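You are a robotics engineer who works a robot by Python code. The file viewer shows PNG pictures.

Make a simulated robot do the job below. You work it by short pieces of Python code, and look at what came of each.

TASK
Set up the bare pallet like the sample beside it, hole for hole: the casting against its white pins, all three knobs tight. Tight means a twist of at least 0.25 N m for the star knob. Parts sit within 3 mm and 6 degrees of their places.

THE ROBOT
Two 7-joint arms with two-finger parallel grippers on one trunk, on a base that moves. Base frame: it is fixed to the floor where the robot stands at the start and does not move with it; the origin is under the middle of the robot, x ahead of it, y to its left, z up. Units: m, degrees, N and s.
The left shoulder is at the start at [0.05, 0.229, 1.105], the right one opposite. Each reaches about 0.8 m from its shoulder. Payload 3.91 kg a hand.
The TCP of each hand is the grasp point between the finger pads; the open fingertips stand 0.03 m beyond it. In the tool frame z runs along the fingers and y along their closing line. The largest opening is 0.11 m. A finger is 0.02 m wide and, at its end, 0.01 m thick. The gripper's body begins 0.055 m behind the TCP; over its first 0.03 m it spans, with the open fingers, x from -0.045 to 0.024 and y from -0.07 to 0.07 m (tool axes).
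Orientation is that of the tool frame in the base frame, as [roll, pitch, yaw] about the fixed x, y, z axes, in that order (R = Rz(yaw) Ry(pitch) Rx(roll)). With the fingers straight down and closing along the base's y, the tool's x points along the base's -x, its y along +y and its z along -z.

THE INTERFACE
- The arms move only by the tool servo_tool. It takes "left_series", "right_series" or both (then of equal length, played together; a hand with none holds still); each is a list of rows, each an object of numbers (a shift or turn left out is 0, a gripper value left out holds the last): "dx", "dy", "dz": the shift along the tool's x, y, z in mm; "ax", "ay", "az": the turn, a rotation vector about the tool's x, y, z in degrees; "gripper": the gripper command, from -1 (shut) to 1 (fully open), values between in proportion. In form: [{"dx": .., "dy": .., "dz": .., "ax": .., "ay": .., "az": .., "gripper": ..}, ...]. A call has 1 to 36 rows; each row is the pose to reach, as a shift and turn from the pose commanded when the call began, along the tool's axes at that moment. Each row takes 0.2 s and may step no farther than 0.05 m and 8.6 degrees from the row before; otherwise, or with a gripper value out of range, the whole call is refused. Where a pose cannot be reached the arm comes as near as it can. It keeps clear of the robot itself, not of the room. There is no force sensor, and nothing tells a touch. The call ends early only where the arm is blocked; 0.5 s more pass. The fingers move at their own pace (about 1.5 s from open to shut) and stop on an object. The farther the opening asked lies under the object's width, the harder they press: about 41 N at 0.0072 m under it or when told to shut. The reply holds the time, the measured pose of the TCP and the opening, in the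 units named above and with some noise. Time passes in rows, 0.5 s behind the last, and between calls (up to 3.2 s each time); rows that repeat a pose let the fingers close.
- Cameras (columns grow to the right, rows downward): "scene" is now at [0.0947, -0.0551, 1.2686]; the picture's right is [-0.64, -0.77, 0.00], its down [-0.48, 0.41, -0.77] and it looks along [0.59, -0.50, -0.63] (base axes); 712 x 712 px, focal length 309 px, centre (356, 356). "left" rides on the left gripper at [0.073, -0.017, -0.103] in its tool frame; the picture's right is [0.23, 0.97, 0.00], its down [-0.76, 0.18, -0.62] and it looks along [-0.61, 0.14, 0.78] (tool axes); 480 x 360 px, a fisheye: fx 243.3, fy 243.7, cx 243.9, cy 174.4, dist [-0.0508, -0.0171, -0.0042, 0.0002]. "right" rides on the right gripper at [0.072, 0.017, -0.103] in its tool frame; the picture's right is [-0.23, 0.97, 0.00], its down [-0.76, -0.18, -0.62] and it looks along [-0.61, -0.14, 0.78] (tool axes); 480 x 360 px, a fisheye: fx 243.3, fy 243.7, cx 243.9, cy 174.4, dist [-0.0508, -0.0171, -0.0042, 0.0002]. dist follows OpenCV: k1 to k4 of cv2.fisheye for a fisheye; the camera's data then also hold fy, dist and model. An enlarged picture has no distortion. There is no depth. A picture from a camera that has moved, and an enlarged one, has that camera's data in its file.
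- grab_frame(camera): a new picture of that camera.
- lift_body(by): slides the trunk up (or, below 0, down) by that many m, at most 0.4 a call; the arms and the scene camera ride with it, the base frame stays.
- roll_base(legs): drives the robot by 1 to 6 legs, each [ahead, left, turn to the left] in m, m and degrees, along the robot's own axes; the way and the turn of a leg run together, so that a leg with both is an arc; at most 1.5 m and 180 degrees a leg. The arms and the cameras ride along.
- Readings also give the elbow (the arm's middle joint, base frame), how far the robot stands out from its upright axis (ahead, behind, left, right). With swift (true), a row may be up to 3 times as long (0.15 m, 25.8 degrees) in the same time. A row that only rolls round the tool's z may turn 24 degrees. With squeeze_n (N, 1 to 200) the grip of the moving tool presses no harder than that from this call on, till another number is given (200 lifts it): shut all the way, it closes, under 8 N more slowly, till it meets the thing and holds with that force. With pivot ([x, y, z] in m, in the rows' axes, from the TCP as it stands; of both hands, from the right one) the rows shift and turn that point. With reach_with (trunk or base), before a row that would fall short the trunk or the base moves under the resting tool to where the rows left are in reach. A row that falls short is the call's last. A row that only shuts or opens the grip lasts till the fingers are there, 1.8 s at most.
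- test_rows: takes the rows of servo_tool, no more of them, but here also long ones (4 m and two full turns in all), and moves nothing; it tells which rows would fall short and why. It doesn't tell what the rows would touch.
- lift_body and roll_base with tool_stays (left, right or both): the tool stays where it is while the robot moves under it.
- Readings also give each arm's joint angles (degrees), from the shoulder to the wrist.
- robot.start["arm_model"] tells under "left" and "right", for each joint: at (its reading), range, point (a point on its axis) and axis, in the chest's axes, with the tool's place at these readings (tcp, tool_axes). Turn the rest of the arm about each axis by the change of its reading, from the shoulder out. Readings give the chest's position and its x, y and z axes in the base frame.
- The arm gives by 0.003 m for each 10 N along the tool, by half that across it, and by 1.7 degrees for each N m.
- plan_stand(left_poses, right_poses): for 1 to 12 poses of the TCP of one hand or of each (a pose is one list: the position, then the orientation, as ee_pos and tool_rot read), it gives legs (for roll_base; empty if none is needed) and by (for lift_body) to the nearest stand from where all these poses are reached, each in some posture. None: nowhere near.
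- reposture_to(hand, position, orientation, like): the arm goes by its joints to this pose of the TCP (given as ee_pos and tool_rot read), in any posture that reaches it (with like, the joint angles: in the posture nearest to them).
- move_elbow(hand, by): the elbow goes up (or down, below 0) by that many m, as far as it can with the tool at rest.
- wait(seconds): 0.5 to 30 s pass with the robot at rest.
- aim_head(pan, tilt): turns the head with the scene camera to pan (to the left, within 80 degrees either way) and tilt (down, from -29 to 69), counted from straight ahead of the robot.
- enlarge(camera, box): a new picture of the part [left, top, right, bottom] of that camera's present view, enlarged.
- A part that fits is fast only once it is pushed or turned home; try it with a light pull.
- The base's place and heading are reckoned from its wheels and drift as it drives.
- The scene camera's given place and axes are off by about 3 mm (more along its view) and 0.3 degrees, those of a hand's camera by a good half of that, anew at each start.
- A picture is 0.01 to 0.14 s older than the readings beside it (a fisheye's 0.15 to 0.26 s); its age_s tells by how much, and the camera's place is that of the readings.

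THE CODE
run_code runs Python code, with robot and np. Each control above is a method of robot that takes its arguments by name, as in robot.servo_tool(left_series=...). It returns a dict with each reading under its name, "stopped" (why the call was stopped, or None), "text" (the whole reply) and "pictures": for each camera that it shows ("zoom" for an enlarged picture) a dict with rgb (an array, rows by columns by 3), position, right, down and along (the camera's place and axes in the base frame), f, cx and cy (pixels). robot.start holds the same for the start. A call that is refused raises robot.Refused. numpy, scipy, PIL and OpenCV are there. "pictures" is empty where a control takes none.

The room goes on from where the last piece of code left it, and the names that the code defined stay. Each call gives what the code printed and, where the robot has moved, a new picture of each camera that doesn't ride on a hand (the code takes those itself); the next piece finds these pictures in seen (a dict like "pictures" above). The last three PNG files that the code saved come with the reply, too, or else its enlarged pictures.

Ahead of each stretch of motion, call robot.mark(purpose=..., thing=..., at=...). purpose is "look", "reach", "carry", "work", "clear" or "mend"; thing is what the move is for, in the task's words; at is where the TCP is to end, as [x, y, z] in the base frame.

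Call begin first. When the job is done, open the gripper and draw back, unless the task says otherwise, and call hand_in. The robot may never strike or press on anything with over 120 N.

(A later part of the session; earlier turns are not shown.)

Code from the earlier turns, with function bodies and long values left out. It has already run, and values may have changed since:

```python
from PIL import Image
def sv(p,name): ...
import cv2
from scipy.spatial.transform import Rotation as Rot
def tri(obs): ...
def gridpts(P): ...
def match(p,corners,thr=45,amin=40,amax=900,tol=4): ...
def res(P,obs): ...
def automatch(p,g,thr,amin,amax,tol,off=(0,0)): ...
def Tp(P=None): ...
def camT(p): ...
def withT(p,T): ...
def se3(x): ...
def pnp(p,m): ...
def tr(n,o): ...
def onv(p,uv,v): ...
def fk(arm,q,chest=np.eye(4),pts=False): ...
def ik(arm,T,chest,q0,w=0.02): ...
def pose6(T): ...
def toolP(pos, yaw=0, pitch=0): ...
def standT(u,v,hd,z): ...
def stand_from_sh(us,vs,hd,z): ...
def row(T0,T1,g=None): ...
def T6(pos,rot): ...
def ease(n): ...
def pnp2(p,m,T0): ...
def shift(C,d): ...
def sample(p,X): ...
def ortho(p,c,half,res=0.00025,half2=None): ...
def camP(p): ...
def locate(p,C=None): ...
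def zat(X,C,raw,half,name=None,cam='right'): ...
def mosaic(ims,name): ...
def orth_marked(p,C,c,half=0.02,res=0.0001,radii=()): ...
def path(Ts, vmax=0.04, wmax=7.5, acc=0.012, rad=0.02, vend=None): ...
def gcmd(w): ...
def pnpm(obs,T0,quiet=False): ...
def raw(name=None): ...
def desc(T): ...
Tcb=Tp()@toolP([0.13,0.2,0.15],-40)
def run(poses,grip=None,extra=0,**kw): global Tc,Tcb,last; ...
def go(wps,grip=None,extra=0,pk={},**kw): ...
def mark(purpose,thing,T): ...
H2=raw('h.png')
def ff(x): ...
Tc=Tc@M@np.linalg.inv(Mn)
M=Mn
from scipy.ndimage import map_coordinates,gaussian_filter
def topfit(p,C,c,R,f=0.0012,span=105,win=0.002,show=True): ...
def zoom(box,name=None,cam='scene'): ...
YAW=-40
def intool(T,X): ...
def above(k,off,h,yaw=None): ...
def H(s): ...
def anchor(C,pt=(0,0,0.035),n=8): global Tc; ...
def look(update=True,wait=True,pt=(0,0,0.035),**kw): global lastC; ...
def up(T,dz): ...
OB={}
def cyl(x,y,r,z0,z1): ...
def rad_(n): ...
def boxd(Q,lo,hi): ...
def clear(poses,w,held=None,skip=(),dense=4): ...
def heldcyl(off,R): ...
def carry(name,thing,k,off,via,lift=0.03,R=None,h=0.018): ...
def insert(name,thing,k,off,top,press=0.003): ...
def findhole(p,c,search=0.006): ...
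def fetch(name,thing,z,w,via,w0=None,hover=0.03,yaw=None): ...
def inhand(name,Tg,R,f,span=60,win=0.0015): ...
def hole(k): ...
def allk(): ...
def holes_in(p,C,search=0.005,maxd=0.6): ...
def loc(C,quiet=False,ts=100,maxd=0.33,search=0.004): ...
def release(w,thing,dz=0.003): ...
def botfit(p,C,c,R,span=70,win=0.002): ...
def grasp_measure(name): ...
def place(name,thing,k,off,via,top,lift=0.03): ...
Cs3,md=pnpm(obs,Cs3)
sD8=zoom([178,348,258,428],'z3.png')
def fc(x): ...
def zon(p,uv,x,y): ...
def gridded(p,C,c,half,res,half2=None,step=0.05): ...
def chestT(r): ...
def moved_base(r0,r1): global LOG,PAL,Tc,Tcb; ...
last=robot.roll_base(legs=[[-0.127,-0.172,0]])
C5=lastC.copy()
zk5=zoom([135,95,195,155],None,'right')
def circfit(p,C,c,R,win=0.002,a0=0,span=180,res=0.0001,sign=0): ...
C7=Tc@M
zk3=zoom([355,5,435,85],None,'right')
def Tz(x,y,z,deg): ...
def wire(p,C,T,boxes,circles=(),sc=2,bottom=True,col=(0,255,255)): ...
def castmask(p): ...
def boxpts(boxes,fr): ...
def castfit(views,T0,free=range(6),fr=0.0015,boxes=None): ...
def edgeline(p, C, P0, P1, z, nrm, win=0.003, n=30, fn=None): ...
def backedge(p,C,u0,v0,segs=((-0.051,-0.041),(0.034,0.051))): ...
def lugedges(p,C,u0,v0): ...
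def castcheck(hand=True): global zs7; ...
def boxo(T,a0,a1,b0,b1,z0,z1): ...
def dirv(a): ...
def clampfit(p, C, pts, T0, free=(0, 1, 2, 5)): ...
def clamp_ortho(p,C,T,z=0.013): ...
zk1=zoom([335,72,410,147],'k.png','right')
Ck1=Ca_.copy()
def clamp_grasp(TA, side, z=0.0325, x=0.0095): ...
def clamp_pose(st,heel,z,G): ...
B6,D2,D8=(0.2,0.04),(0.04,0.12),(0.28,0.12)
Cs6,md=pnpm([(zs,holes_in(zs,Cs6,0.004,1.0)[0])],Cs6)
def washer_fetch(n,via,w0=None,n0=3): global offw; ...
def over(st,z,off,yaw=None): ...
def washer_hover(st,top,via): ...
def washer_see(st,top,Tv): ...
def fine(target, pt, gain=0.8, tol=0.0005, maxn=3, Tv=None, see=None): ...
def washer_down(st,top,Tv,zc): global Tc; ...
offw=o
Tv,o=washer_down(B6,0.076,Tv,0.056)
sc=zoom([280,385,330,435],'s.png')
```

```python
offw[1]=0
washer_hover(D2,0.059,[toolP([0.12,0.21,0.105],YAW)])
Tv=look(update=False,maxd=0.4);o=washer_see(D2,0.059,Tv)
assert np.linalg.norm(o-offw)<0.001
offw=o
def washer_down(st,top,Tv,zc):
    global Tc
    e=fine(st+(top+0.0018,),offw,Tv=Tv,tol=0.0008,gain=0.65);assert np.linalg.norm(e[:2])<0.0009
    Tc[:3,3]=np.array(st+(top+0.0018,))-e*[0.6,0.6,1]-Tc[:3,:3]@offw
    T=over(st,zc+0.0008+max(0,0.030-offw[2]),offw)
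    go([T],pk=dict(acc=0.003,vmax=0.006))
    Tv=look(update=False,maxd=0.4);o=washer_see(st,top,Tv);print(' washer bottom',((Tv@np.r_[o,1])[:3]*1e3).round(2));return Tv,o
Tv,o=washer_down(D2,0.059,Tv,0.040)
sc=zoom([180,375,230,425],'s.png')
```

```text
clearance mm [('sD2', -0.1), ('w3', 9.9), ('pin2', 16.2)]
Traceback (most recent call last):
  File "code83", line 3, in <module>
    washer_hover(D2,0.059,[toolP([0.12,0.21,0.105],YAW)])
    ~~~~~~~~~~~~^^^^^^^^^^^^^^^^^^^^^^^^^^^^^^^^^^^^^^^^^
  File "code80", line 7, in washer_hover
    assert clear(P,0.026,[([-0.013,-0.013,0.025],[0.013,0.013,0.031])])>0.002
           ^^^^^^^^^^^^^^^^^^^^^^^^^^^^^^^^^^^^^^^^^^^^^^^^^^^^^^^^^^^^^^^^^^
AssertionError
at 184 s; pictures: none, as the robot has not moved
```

```python
def washer_hover(st,top,via):
    T=over(st,top+0.005,offw);mark('carry','washer',over(st,top-0.02,offw))
    P=path([Tc,up(Tc,0.03)]+via+[up(T,0.014),T],acc=0.010,vmax=0.04,rad=0.012)
    assert clear(P,0.026,[([-0.013,-0.013,offw[2]-0.005],[0.013,0.013,offw[2]])])>0.002
    tx=robot.test_rows(right_series=[row(Tc,x) for x in P])['text'];assert tx.startswith('every'),tx
    run(P)
washer_hover(D2,0.059,[toolP([0.12,0.21,0.105],YAW)])
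Tv=look(update=False,maxd=0.4);o=washer_see(D2,0.059,Tv)
assert np.linalg.norm(o-offw)<0.001
offw=o
def washer_down(st,top,Tv,zc):
    global Tc
    e=fine(st+(top+0.0018,),offw,Tv=Tv,tol=0.0008,gain=0.65);assert np.linalg.norm(e[:2])<0.0009
    Tc[:3,3]=np.array(st+(top+0.0018,))-e*[0.6,0.6,1]-Tc[:3,:3]@offw
    T=over(st,zc+0.0008+max(0,0.030-offw[2]),offw)
    go([T],pk=dict(acc=0.003,vmax=0.006))
    Tv=look(update=False,maxd=0.4);o=washer_see(st,top,Tv);print(' washer bottom',((Tv@np.r_[o,1])[:3]*1e3).round(2));return Tv,o
Tv,o=washer_down(D2,0.059,Tv,0.040)
sc=zoom([180,375,230,425],'s.png')
```

```text
clearance mm [('sD2', 4.0), ('w3', 9.9), ('pin2', 17.2)]
rows 14 stopped None | read-cmd (tool) mm [1.  0.9 2.2] deg [ 0.21  0.05 -0.36] open 0.0231 q [63.0, 29.7, -68.3, 88.2, -113.4, 96.4, -52.5] chest z 1.2002
tiles 11 holes 16 [] med px 0.146
 cmd  pos mm [ 39.76 119.72  91.85] yaw -40.00 tilt v 0.00 u -0.00
 seen pos mm [ 39.22 120.48  92.69] yaw -39.74 tilt v -0.06 u 0.11
 hole at [ 39.7  121.33  69.83] R 5.47 0.0 in hand [-0.91  0.16 27.85]
 error mm [ 0.3  -1.33 -4.03]
rows 3 stopped None | read-cmd (tool) mm [ 1.1 -0.3  1.7] deg [ 0.21  0.05 -0.06] open 0.0231 q [62.6, 29.7, -68.5, 88.3, -113.7, 96.0, -52.2] chest z 1.2002
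tiles 10 holes 16 [] med px 0.119
 cmd  pos mm [ 39.96 118.85  87.82] yaw -40.00 tilt v 0.00 u -0.00
 seen pos mm [ 38.87 118.46  88.62] yaw -39.77 tilt v -0.08 u 0.10
 error mm [0.63 0.69 0.04]
rows 1 stopped None | read-cmd (tool) mm [1.2 0.4 0.7] deg [ 0.21  0.05 -0.16] open 0.0231 q [62.6, 29.9, -68.5, 88.4, -113.6, 95.9, -52.4] chest z 1.2002
tiles 11 holes 16 [] med px 0.115
 cmd  pos mm [ 40.37 119.3   87.86] yaw -40.00 tilt v 0.00 u -0.00
 seen pos mm [ 40.05 119.22  88.56] yaw -39.76 tilt v -0.08 u 0.08
 error mm [-0.54 -0.06  0.09]
rows 5 stopped None | read-cmd (tool) mm [1.1 0.7 0.7] deg [ 0.31  0.15 -0.16] open 0.023 q [61.2, 29.6, -69.4, 87.0, -114.7, 93.7, -53.1] chest z 1.2002
tiles 10 holes 14 [] med px 0.102
 cmd  pos mm [ 39.54 119.2   70.8 ] yaw -40.00 tilt v 0.00 u -0.00
 seen pos mm [ 39.86 119.65  70.34] yaw -39.73 tilt v 0.02 u -0.01
 hole at [ 40.28 120.33  47.49] R 5.52 0.09 in hand [-0.8   0.1  27.86]
 washer bottom [ 40.28 120.33  42.49]
at 192 s; pictures: scene, o.png, s.png
```

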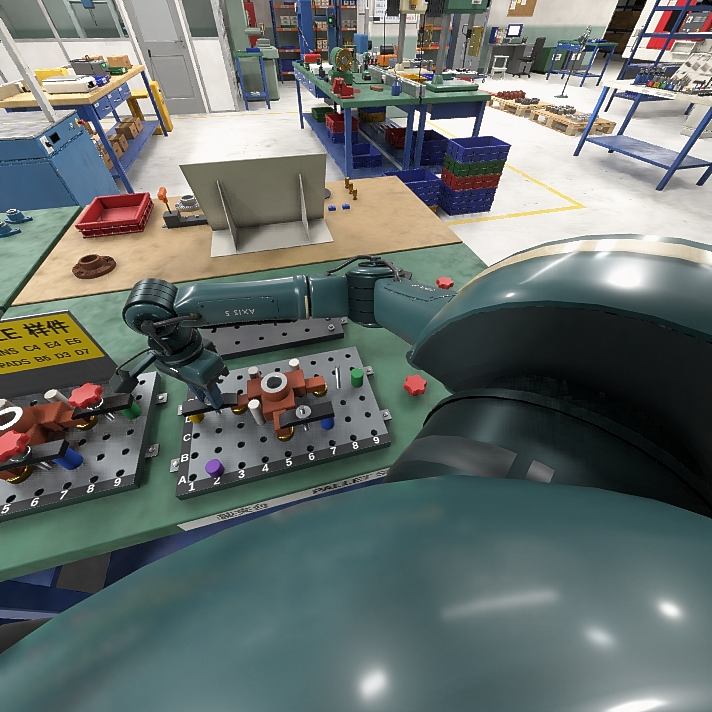

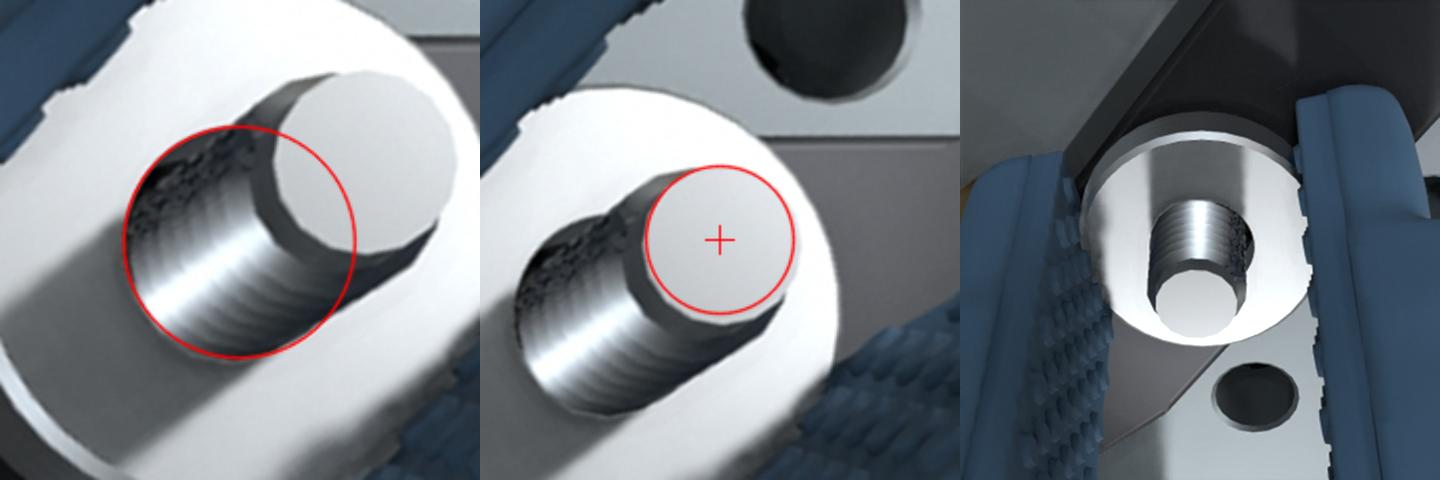

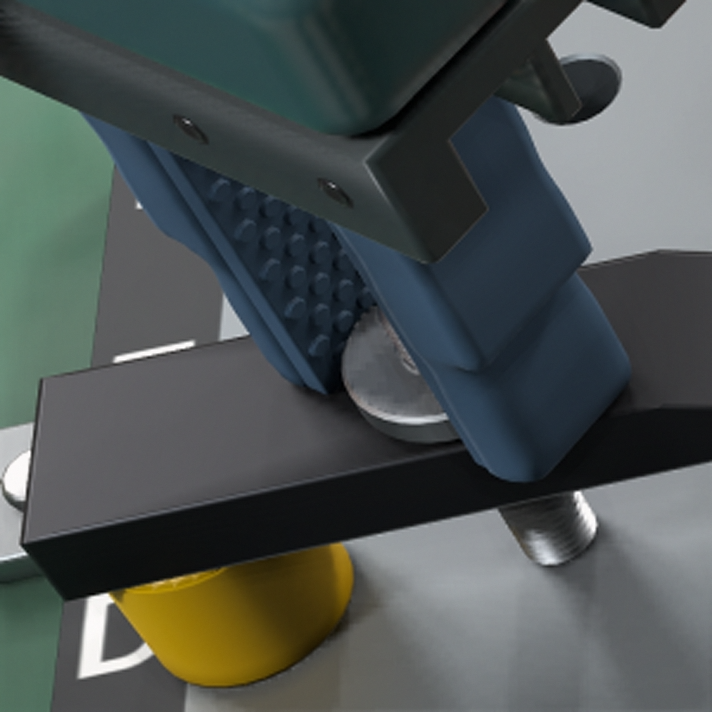

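```python
anchor(lastC);mark('clear','washer',up(Tc,0.03))
T=up(Tc,0.0008);run([T,T],grip=[None,0.038])
OB['wD2']=cyl(0.04,0.12,0.013,0.040,0.045)
def starfit(p,C,c,ph=None,win=0.003,r0=0.0198,a=0.0022,res=0.0001):
    c=np.array(c,float);im,X=ortho(withT(p,C),c,0.032,res);g=gaussian_filter(im.astype(float),(1.5,1.5,0));n=im.shape[0]//2
    red=gaussian_filter(((g[...,0]>1.25*g[...,1]+5)).astype(float),4)
    G=np.sqrt(sum(np.gradient(np.log(g[...,k]+30),axis=ax)**2 for k in range(3) for ax in(0,1)));G=np.minimum(G,np.percentile(G,97))
    th=np.radians(np.arange(0,360,2.))
    def pts(x): rr=x[3]+x[4]*np.cos(6*(th-x[2]));return n+x[0]+rr*np.cos(th),n-x[1]-rr*np.sin(th)
    def score(x,Gs): u,v=pts(x);return -map_coordinates(Gs,[v,u],order=1).mean()
    G1=gaussian_filter(G,4);w=int(win/res)
    best=min(([dx,dy,np.radians(f),r0/res,a/res] for dx in range(-w,w+1,5) for dy in range(-w,w+1,5) for f in (np.arange(0,60,4) if ph is None else ph+np.arange(-6,7,2))),key=lambda x:score(x,G1))
    from scipy.optimize import minimize
    x=np.array(best,float);sc=np.array([1,1,0.01,1,1])
    for Gs in (gaussian_filter(G,2),G):
        o=minimize(lambda y:score(x+y*sc,Gs)+2e-6*((x[3]+y[3]-r0/res)**2+(x[4]+y[4]-a/res)**2),np.zeros(5),method='Nelder-Mead',options=dict(initial_simplex=np.vstack([np.zeros(5),np.eye(5)*2]),xatol=0.02,fatol=1e-8));x=x+o.x*sc
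    u,v=pts(x);im=im.copy();cv2.polylines(im,[(np.c_[u,v]*16).astype(np.int32)],True,(0,255,255),1,cv2.LINE_AA,4)
    X=np.array([c[0]+x[0]*res,c[1]+x[1]*res,c[2]]);ph=np.degrees(x[2])%60
    print(' star',(X*1e3).round(2),'lobe at',round(ph,1),'r0',round(x[3]*res*1e3,2),'a',round(x[4]*res*1e3,2));return X,ph,im
ims=[]
for p_,C_,c_ in [(zk5,C5,(0.436,0.08,0.011)),(zk1,Ck1,(0.436,0.08,0.011)),(sD8,Cs3,(0.28,0.12,0.0838)),(zk3,C7,(0.6595,0.4007,0.011))]:
    ims.append(cv2.resize(starfit(p_,C_,c_,win=0.005)[2],(480,480)))
mosaic(ims,'o.png')
zz=zoom([395,365,435,405],'s.png')
```

```text
rows 2 stopped None | read-cmd (tool) mm [0.7 0.6 1.6] deg [0.21 0.15 0.34] open 0.0382 q [61.1, 29.7, -69.3, 87.1, -114.8, 93.8, -52.6] chest z 1.2002
 star [435.2   82.47  11.  ] lobe at 54.6 r0 19.41 a 2.34
 star [434.6   81.45  11.  ] lobe at 54.3 r0 19.54 a 2.35
 star [279.66 120.82  83.8 ] lobe at 29.9 r0 19.68 a 2.39
 star [661.92 402.02  11.  ] lobe at 23.4 r0 19.36 a 2.33
at 193 s; pictures: scene, o.png, s.png
```

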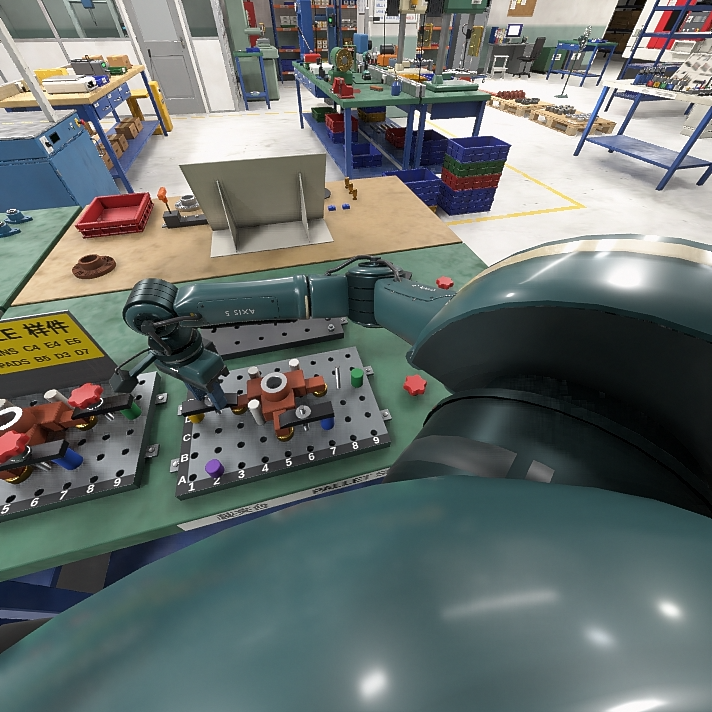

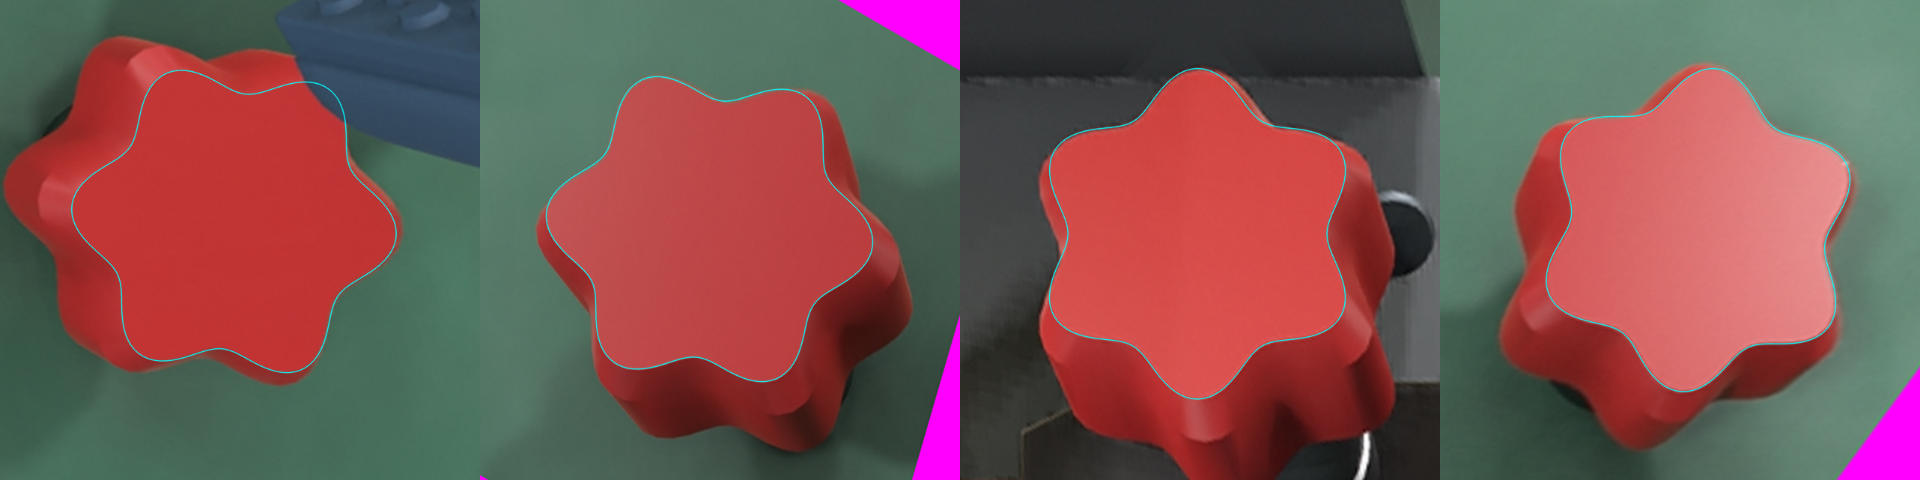

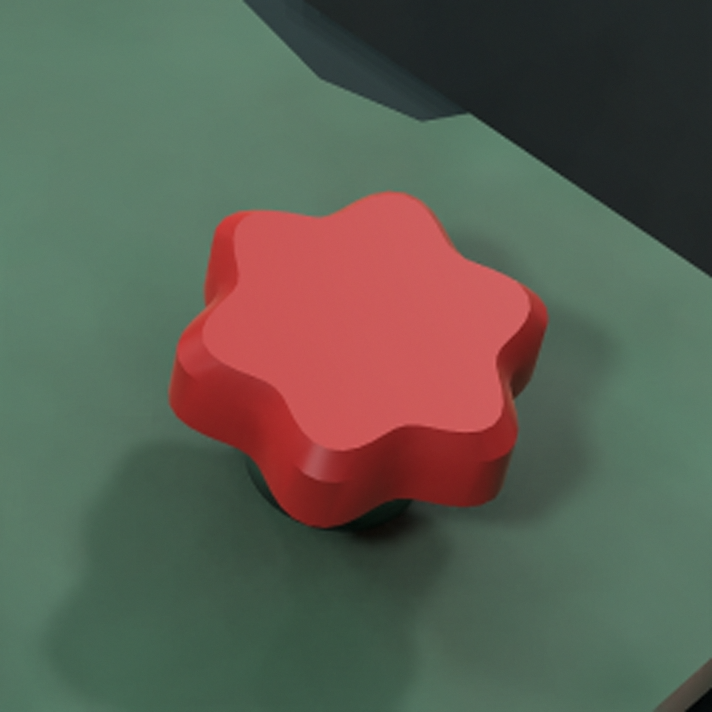

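```python
def flat_yaw(ph,near): return near+((ph+30-180-near+30)%60-30)
def knob_fetch(n,c,ph,via,near=-40,w0=None,n0=3,useloc=True):
    global offk,phk
    yw=flat_yaw(ph,near);Tt=toolP([c[0],c[1],0.025],yw);T=up(Tt,0.027);mark('reach','star knob',Tt)
    P=path([Tc]+via+[up(T,0.02),T],acc=0.012,vmax=0.045,rad=0.015);gs=[w0 if (w0 and i<n0) else 0.062 for i in range(len(P))]
    assert min(clear(P[n0:],0.062) if False else 1,clear(P[:n0+2],w0) if w0 else 1)>0.003
    tx=robot.test_rows(right_series=[row(Tc,x) for x in P+[Tt]])['text'];assert tx.startswith('every'),tx
    run(P,grip=gs)
    if useloc: look(maxd=0.35,search=0.005)
    else: robot.wait(seconds=0.5)
    g=zat((c[0],c[1],0.011),Tc@M,H2,55);X,ph,im=starfit(g,Tc@M,(c[0],c[1],0.011),ph=ph,win=0.006,r0=0.0195,a=0.00235)
    mosaic([cv2.resize(im,(480,480)),g['rgb']],'o.png');return X,ph
X,ph=knob_fetch('k1',(0.435,0.082),54.5,[up(Tc,0.048),toolP([0.33,0.10,0.125],-38)],w0=0.038)
```

```text
clearance mm [('clampD2', 2.5), ('wD2', 5.9), ('sD2', 14.4)]
Traceback (most recent call last):
  File "code86", line 14, in <module>
    X,ph=knob_fetch('k1',(0.435,0.082),54.5,[up(Tc,0.048),toolP([0.33,0.10,0.125],-38)],w0=0.038)
         ~~~~~~~~~~^^^^^^^^^^^^^^^^^^^^^^^^^^^^^^^^^^^^^^^^^^^^^^^^^^^^^^^^^^^^^^^^^^^^^^^^^^^^^^
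  File "code86", line 7, in knob_fetch
    assert min(clear(P[n0:],0.062) if False else 1,clear(P[:n0+2],w0) if w0 else 1)>0.003
           ^^^^^^^^^^^^^^^^^^^^^^^^^^^^^^^^^^^^^^^^^^^^^^^^^^^^^^^^^^^^^^^^^^^^^^^^^^^^^^
AssertionError
at 193 s; pictures: none, as the robot has not moved
```

```python
def knob_fetch(n,c,ph,via,near=-40,w0=None,n0=3,useloc=True):
    yw=flat_yaw(ph,near);Tt=toolP([c[0],c[1],0.025],yw);T=up(Tt,0.027);mark('reach','star knob',Tt)
    P=path([Tc]+via+[up(T,0.02),T],acc=0.012,vmax=0.045,rad=0.015);gs=[w0 if (w0 and i<n0) else 0.062 for i in range(len(P))]
    assert (clear(P[:n0+2],w0) if w0 else clear(P,0.062))>0.001
    tx=robot.test_rows(right_series=[row(Tc,x) for x in P+[Tt]])['text'];assert tx.startswith('every'),tx
    run(P,grip=gs)
    if useloc: look(maxd=0.35,search=0.005)
    else: robot.wait(seconds=0.5)
    g=zat((c[0],c[1],0.011),Tc@M,H2,55);X,ph,im=starfit(g,Tc@M,(c[0],c[1],0.011),ph=ph,win=0.006,r0=0.0195,a=0.00235)
    mosaic([cv2.resize(im,(480,480)),g['rgb']],'o.png');return X,ph
X,ph=knob_fetch('k1',(0.435,0.082),54.5,[up(Tc,0.048),toolP([0.33,0.10,0.125],-38)],w0=0.038)
```

```text
clearance mm [('clampD2', 2.5), ('wD2', 5.9), ('sD2', 14.4)]
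rows 15 stopped None | read-cmd (tool) mm [ 2.1 -1.5  1.4] deg [0.01 0.15 0.14] open 0.0621 q [36.6, 104.6, -75.5, 125.7, -103.3, 52.5, -82.0] chest z 1.2002
tiles 3 holes 9 [] med px 0.193
 cmd  pos mm [435.  82.  52.] yaw -35.50 tilt v 0.00 u -0.00
 seen pos mm [436.01  80.94  53.19] yaw -35.69 tilt v -0.06 u -0.08
 star [436.12  81.82  11.  ] lobe at 54.7 r0 19.49 a 2.3
at 197 s; pictures: scene, o.png
```

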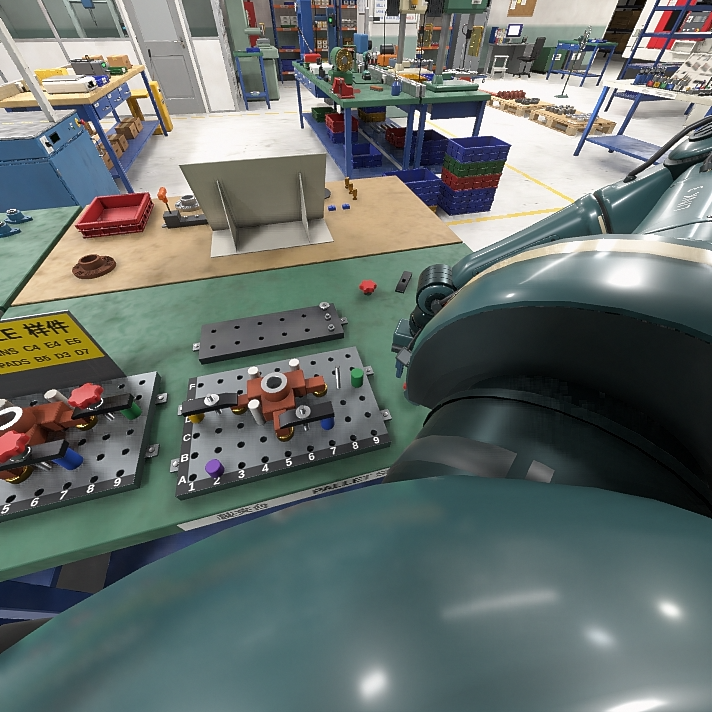

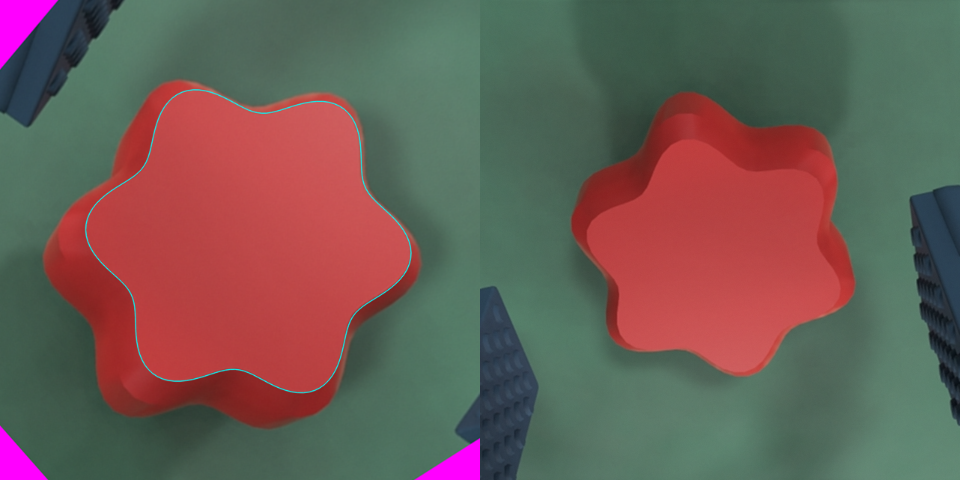

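```python
def knob_grip(X,ph,ztop=0.010):
    global offk,phk
    yw=flat_yaw(ph,Rot.from_matrix(Tc[:3,:3]@toolP([0,0,0])[:3,:3].T).as_euler('zyx',degrees=True)[0])
    Tt=toolP([X[0],X[1],ztop+0.014],yw);P=path([Tc,up(Tt,0.018),Tt],acc=0.006,rad=0.005)
    run(P+[Tt],grip=[0.062]*len(P)+[0]);robot.wait(seconds=0.5)
    c=(X[0],X[1],ztop);g=zat(c,Tc@M,H2,60);X2,ph2,im=starfit(g,Tc@M,c,ph=ph,win=0.003,r0=0.0196,a=0.00235)
    offk=intool(Tc,X2);print(' top centre in hand',(offk*1e3).round(2),'turn',round(ph2-ph,1))
    mosaic([cv2.resize(im,(480,480)),g['rgb']],'o.png')
knob_grip((0.4365,0.0821),54.7);OB.pop('k1')
Tv=look(update=False,wait=False,maxd=0.35)
for yw in (84.7,54.7,24.7):
    T=toolP([0.2,0.04,0.126],yw)
    P=path([Tc,up(Tc,0.04),toolP([0.33,0.07,0.13],yw-50),up(T,0.008),T],acc=0.011,vmax=0.04)
    rows=[row(Tc,x) for x in P];print(yw,len(P),robot.test_rows(right_series=rows)['text'])
    rows=rows[3::3]+[row(Tc,T)]+[row(Tc,toolP([0.2,0.04,0.118],yw-a)) for a in range(30,331,30)];print(robot.test_rows(right_series=rows)['text'])
```

```text
rows 6 stopped None | read-cmd (tool) mm [ 2.7 -0.   1.6] deg [ 0.    0.12 -0.17] open 0.047 q [34.5, 100.6, -77.4, 122.3, -107.2, 49.8, -80.6] chest z 1.2002
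 star [436.52  82.3   10.  ] lobe at 54.6 r0 19.63 a 2.35
 top centre in hand [-0.17  0.1  14.  ] turn -0.1
few holes 3
84.7 21 every row is in reach
right hand would fall short: row 17, 18 (row 17: joint 3, 7 at its end (1 is at the shoulder); short by 0.002 m and 45.0 degrees; another posture of the arm reaches the last pose; with reach_with the robot looks for a place from which the rows are in reach)
54.7 17 every row is in reach
right hand would fall short: row 15, 16, 17 (row 15: joint 7 at its end (1 is at the shoulder); short by 0.001 m and 45.0 degrees; another posture of the arm reaches the last pose; with reach_with the robot looks for a place from which the rows are in reach)
24.7 15 every row is in reach
right hand would fall short: row 13, 14, 15 (row 13: joint 3, 7 at its end (1 is at the shoulder); short by 0.001 m and 45.0 degrees; another posture of the arm reaches the last pose; with reach_with the robot looks for a place from which the rows are in reach)
at 200 s; pictures: scene, o.png
```

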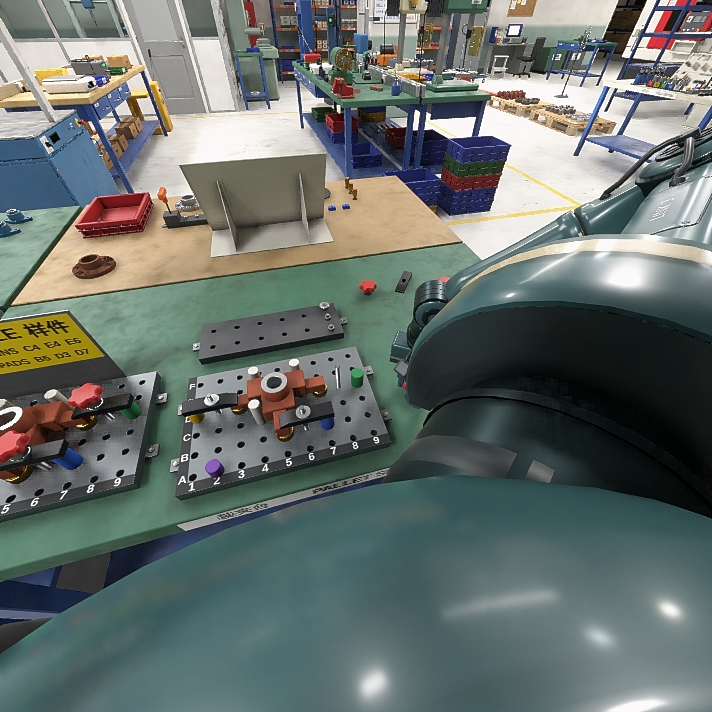

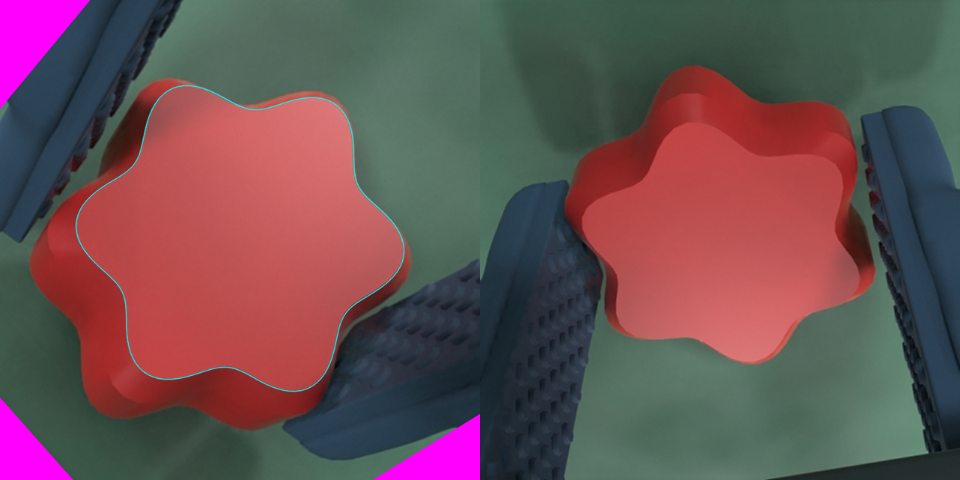

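```python
def knob_hover(st,top,yw,via,lift=0.04):
    T=over(st,top+0.005+0.031,offk,yw);mark('carry','star knob',over(st,top+0.031,offk,yw))
    P=path([Tc,up(Tc,lift)]+via+[up(T,0.010),T],acc=0.011,vmax=0.04,wmax=8.0,rad=0.012)
    assert clear(P,0.048,[([-0.025,-0.025,0.014],[0.025,0.025,0.030]),([-0.012,-0.012,0.03],[0.012,0.012,0.045])])>0.002
    tx=robot.test_rows(right_series=[row(Tc,x) for x in P])['text'];assert tx.startswith('every'),tx
    run(P)
def knob_see(Tv,o=None,ph=None):
    o=offk if o is None else o
    c=(Tv@np.r_[o,1])[:3];g=zat(c,Tv@M,H2,60);X,ph,im=starfit(g,Tv@M,c,ph=ph,win=0.002,r0=0.0196,a=0.00235)
    mosaic([cv2.resize(im,(480,480)),g['rgb']],'o.png');return X,ph
knob_hover(B6,0.075,80,[toolP([0.33,0.07,0.13],30)])
print(last['text'].split('\n')[11])
Tv=look(update=False,maxd=0.4,search=0.005);sv(raw(),'h.png')
if Tv is not None: X,ph=knob_see(Tv);print(intool(Tv,X))
sc=zoom([275,370,335,430],'s.png')
```

```text
clearance mm [('sB6', 4.0), ('wB6', 19.0), ('clampB6', 24.0)]
rows 20 stopped None | read-cmd (tool) mm [-1.  -0.3  1.3] deg [0.17 0.23 0.13] open 0.047 q [53.7, 59.2, -62.6, 129.4, -106.6, 97.7, -160.2] chest z 1.1978
right joints allow a turn about the tool's z of: [340.0, -10.0]
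tiles 11 holes 11 ['purple', 'pad3'] med px 0.121
 cmd  pos mm [200.19  40.07 125.  ] yaw 80.00 tilt v 0.00 u -0.00
 seen pos mm [198.32  42.21 124.35] yaw 79.78 tilt v -0.07 u -0.16
 star [198.02  42.07 110.35] lobe at 49.7 r0 19.66 a 2.39
[-0.0003  0.0002  0.014 ]
at 204 s; pictures: scene, h.png, o.png, s.png
```

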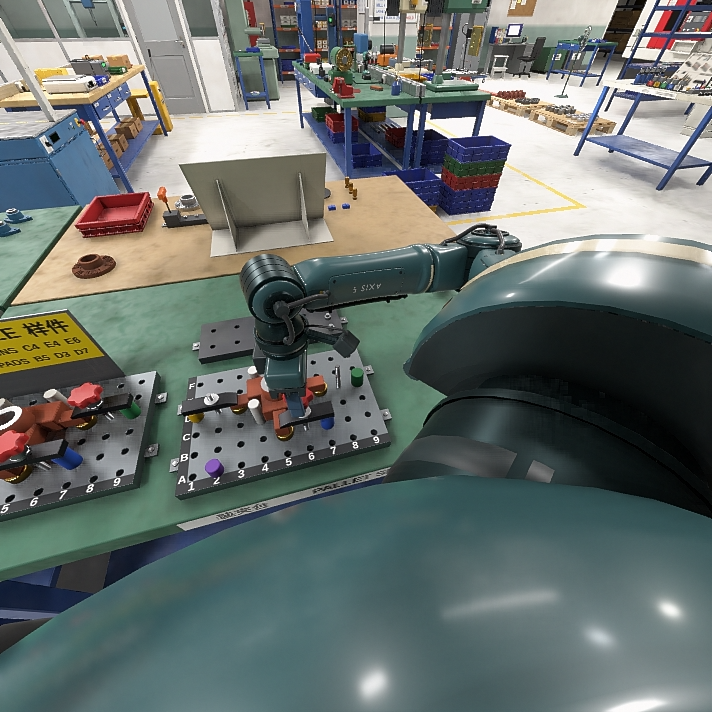

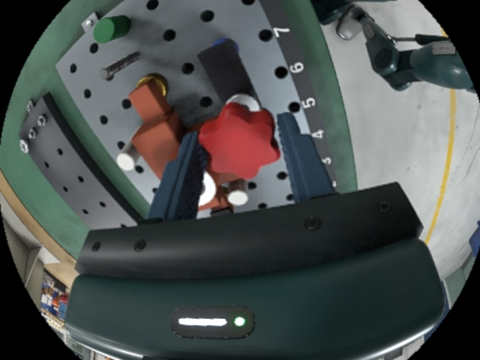

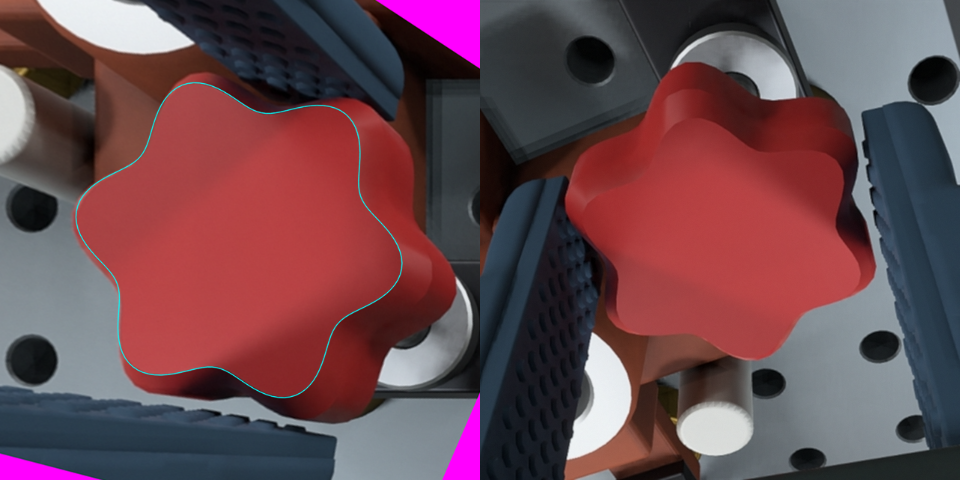

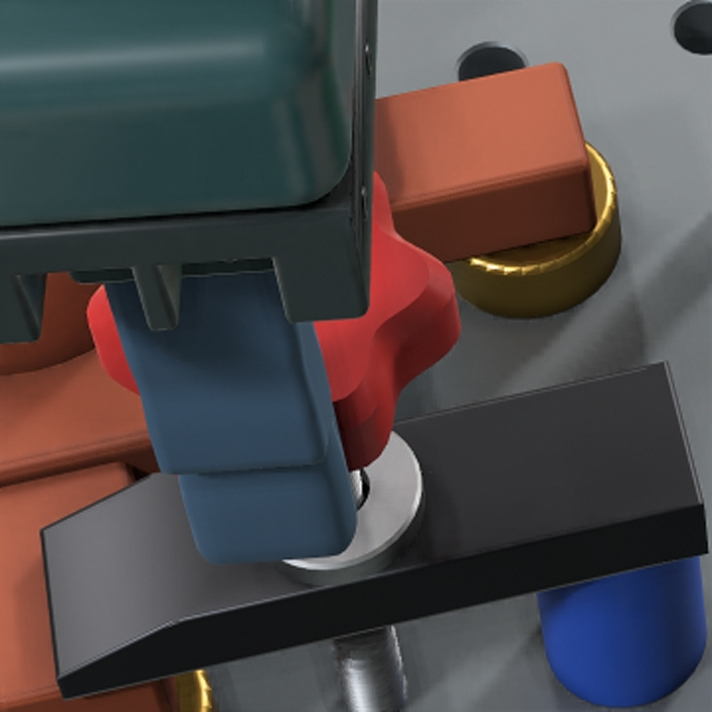

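```python
offk=intool(Tv,X);offb=offk+[0,0,0.031]
e=fine(B6+(0.0770,),offb,Tv=Tv,tol=0.0007,gain=0.7);assert np.linalg.norm(e[:2])<0.0009
Tc[:3,3]=np.array(B6+(0.077,))-e*[0.6,0.6,1]-Tc[:3,:3]@offb
mark('work','star knob',over(B6,0.061,offb,80))
go([over(B6,0.0705,offb,80)],pk=dict(acc=0.003,vmax=0.004))
Tv=look(update=False,maxd=0.4);X,ph=knob_see(Tv);print('bottom',(Tv@np.r_[offb,1])[:3]*1e3,intool(Tv,X)*1e3)
```

```text
error mm [ 1.94 -1.98 -2.35]
rows 3 stopped None | read-cmd (tool) mm [-1.   0.6  0.5] deg [0.17 0.23 0.13] open 0.047 q [53.4, 59.4, -62.7, 129.7, -106.9, 97.4, -160.0] chest z 1.1978
tiles 11 holes 13 ['purple', 'pad3'] med px 0.112
 cmd  pos mm [201.54  38.68 122.65] yaw 80.00 tilt v 0.00 u -0.00
 seen pos mm [199.44  40.51 122.75] yaw 79.77 tilt v -0.06 u -0.17
 error mm [ 0.84 -0.28 -0.75]
rows 2 stopped None | read-cmd (tool) mm [-1.   0.8  2.2] deg [0.17 0.23 0.13] open 0.047 q [53.2, 59.7, -62.8, 129.8, -107.1, 97.2, -160.1] chest z 1.1978
tiles 11 holes 11 ['purple', 'pad3'] med px 0.07
 cmd  pos mm [202.13  38.48 121.9 ] yaw 80.00 tilt v 0.00 u -0.00
 seen pos mm [200.22  40.44 121.02] yaw 79.76 tilt v -0.09 u -0.15
 error mm [ 0.02 -0.23  0.98]
rows 3 stopped None | read-cmd (tool) mm [-1.4 -1.1  1. ] deg [0.17 0.23 0.13] open 0.047 q [52.5, 59.6, -63.3, 129.4, -108.1, 96.5, -160.3] chest z 1.1978
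tiles 13 holes 15 ['pad2', 'purple', 'pad3'] med px 0.124
 cmd  pos mm [200.32  40.1  115.5 ] yaw 80.00 tilt v 0.00 u -0.00
 seen pos mm [200.14  40.65 115.31] yaw 79.77 tilt v -0.06 u -0.15
 star [199.86  40.52 101.31] lobe at 49.7 r0 19.66 a 2.38
bottom [199.8654  40.4402  70.3071] [-0.2753  0.1518 13.9999]
at 208 s; pictures: scene, o.png
```

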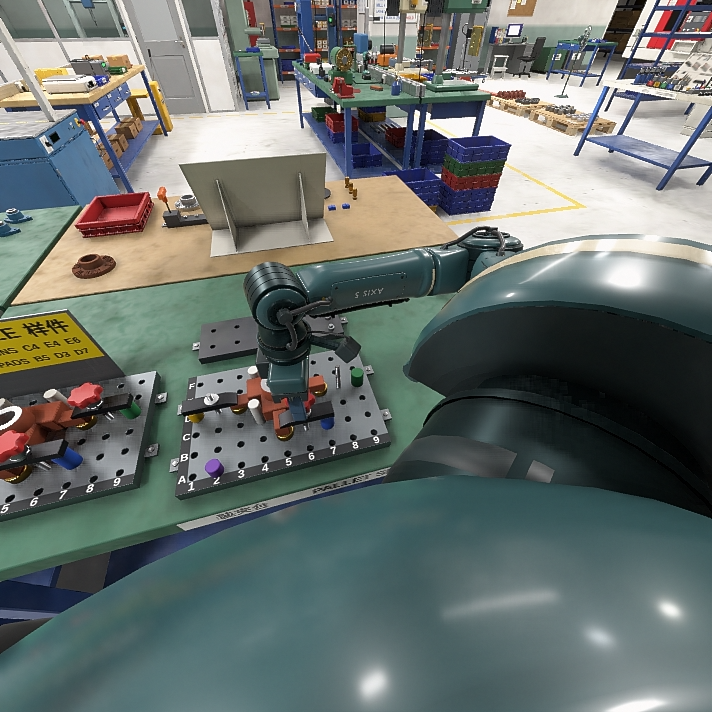

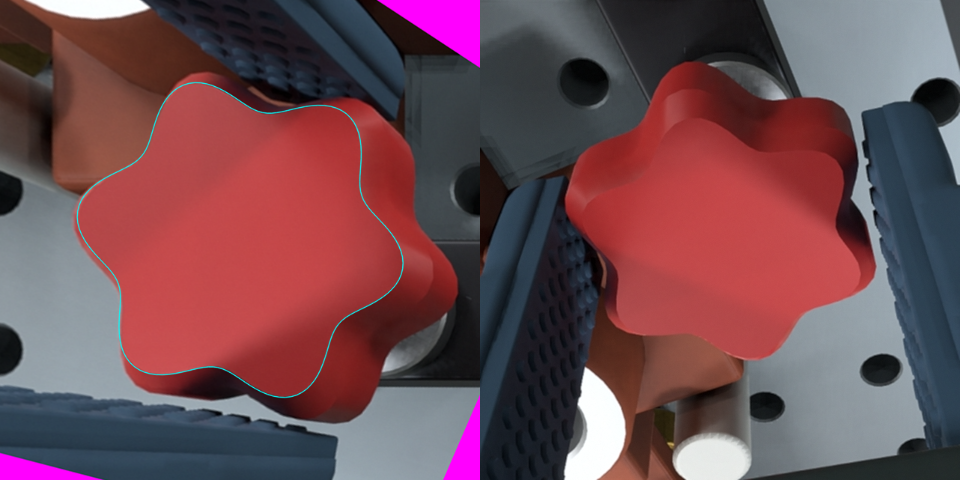

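```python
go([over(B6,0.0655,offb,80)],pk=dict(acc=0.003,vmax=0.004))
Tv=look(update=False,maxd=0.4);X,ph=knob_see(Tv);print('bottom',(Tv@np.r_[offb,1])[:3]*1e3,intool(Tv,X)*1e3)
```

```text
rows 3 stopped None | read-cmd (tool) mm [-1.2 -1.3  0.3] deg [0.17 0.23 0.13] open 0.047 q [52.1, 59.5, -63.5, 129.2, -108.6, 96.1, -160.4] chest z 1.198
tiles 13 holes 14 ['pad2', 'purple', 'pad3'] med px 0.153
 cmd  pos mm [200.32  40.1  110.5 ] yaw 80.00 tilt v 0.00 u -0.00
 seen pos mm [200.11  40.16 112.11] yaw 79.78 tilt v -0.05 u -0.18
 star [199.82  40.01  98.11] lobe at 49.7 r0 19.66 a 2.38
bottom [199.8305  39.9158  67.1075] [-0.2813  0.1524 13.9999]
at 210 s; pictures: scene, o.png
```

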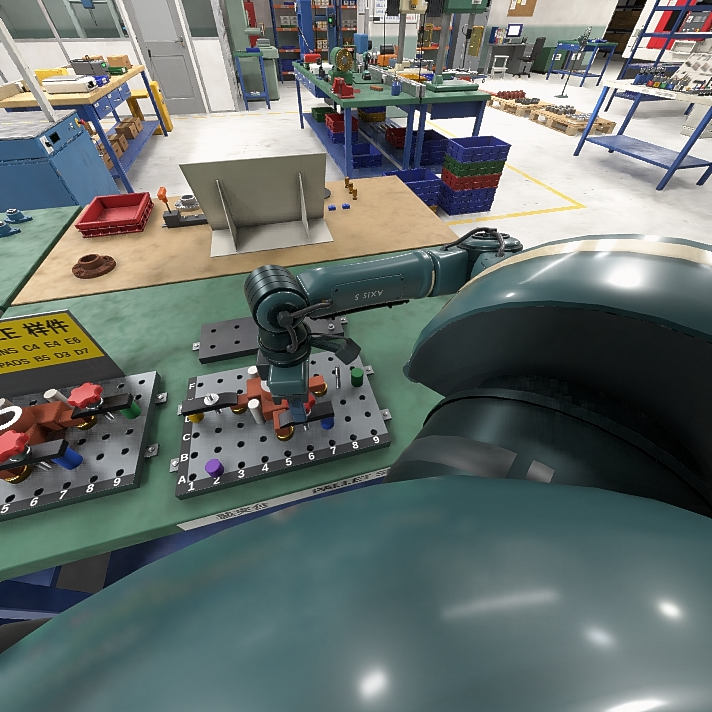

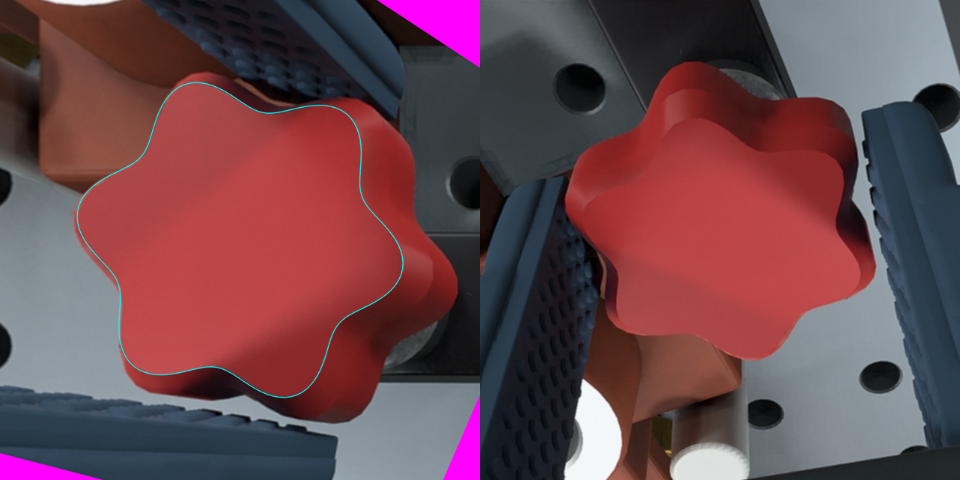

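```python
def angles(total,wmax=23.5,acc=12.):
    L=abs(total);ss=np.linspace(0,L,2001);v=np.minimum(wmax,np.minimum(np.sqrt(2*acc*ss),np.sqrt(2*acc*(L-ss))))
    tt=np.r_[0,np.cumsum(np.diff(ss)/((v[1:]+v[:-1])/2))];n=max(1,int(np.ceil(tt[-1])))
    return np.sign(total)*np.interp(np.arange(1,n+1)/n*tt[-1],tt,ss)
def runrows(rows,**kw):
    global Tc,Tcb,last
    last=robot.servo_tool(right_series=rows,**kw);d=rows[-1]
    D=np.eye(4);D[:3,:3]=Rot.from_rotvec([d.get('ax',0),d.get('ay',0),d.get('az',0)],degrees=True).as_matrix();D[:3,3]=[d.get('dx',0)/1e3,d.get('dy',0)/1e3,d.get('dz',0)/1e3]
    Tc=Tc@D;Tcb=Tcb@D;E=np.linalg.inv(Tcb)@T6(last['right_ee_pos'],last['right_tool_rot'])
    print('rows',len(rows),'t',last['time_s'],'stopped',last['stopped'],'| read-cmd mm',(E[:3,3]*1e3).round(1),'deg',np.degrees(Rot.from_matrix(E[:3,:3]).as_rotvec()).round(2),'open',last['right_opening'],'q',last['right_joint angles'])
def twist(total,dz=0,wmax=23.5,acc=12.,**kw):
    runrows([dict(az=float(a),dz=float(dz*a/total)) for a in angles(total,wmax,acc)],**kw)
try: twist(320,1.4)
except robot.Refused as ex: print('refused',ex)
else:
    Tv=look(update=False,maxd=0.4,search=0.005);sv(raw(),'h.png')
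    if Tv is not None: X,ph=knob_see(Tv);print('bottom',(Tv@np.r_[offb,1])[:3]*1e3,intool(Tv,X)*1e3)
    sc=zoom([275,375,335,435],'s.png')
```

```text
rows 16 t 213.5 stopped None | read-cmd mm [-0.6 -0.8 -0.1] deg [0.13 0.17 0.03] open 0.047 q [36.9, 53.8, -46.0, 129.3, -114.3, 105.2, 155.5]
tiles 10 holes 17 [] med px 0.077
 cmd  pos mm [200.32  40.1  109.1 ] yaw 120.00 tilt v 0.00 u -0.00
 seen pos mm [200.11  40.35 110.71] yaw 119.79 tilt v 0.01 u -0.15
 star [199.96  40.08  96.71] lobe at 29.5 r0 19.62 a 2.36
bottom [199.9236  39.9543  65.7118] [-0.245   0.1264 13.9998]
at 214 s; pictures: scene, h.png, o.png, s.png
```

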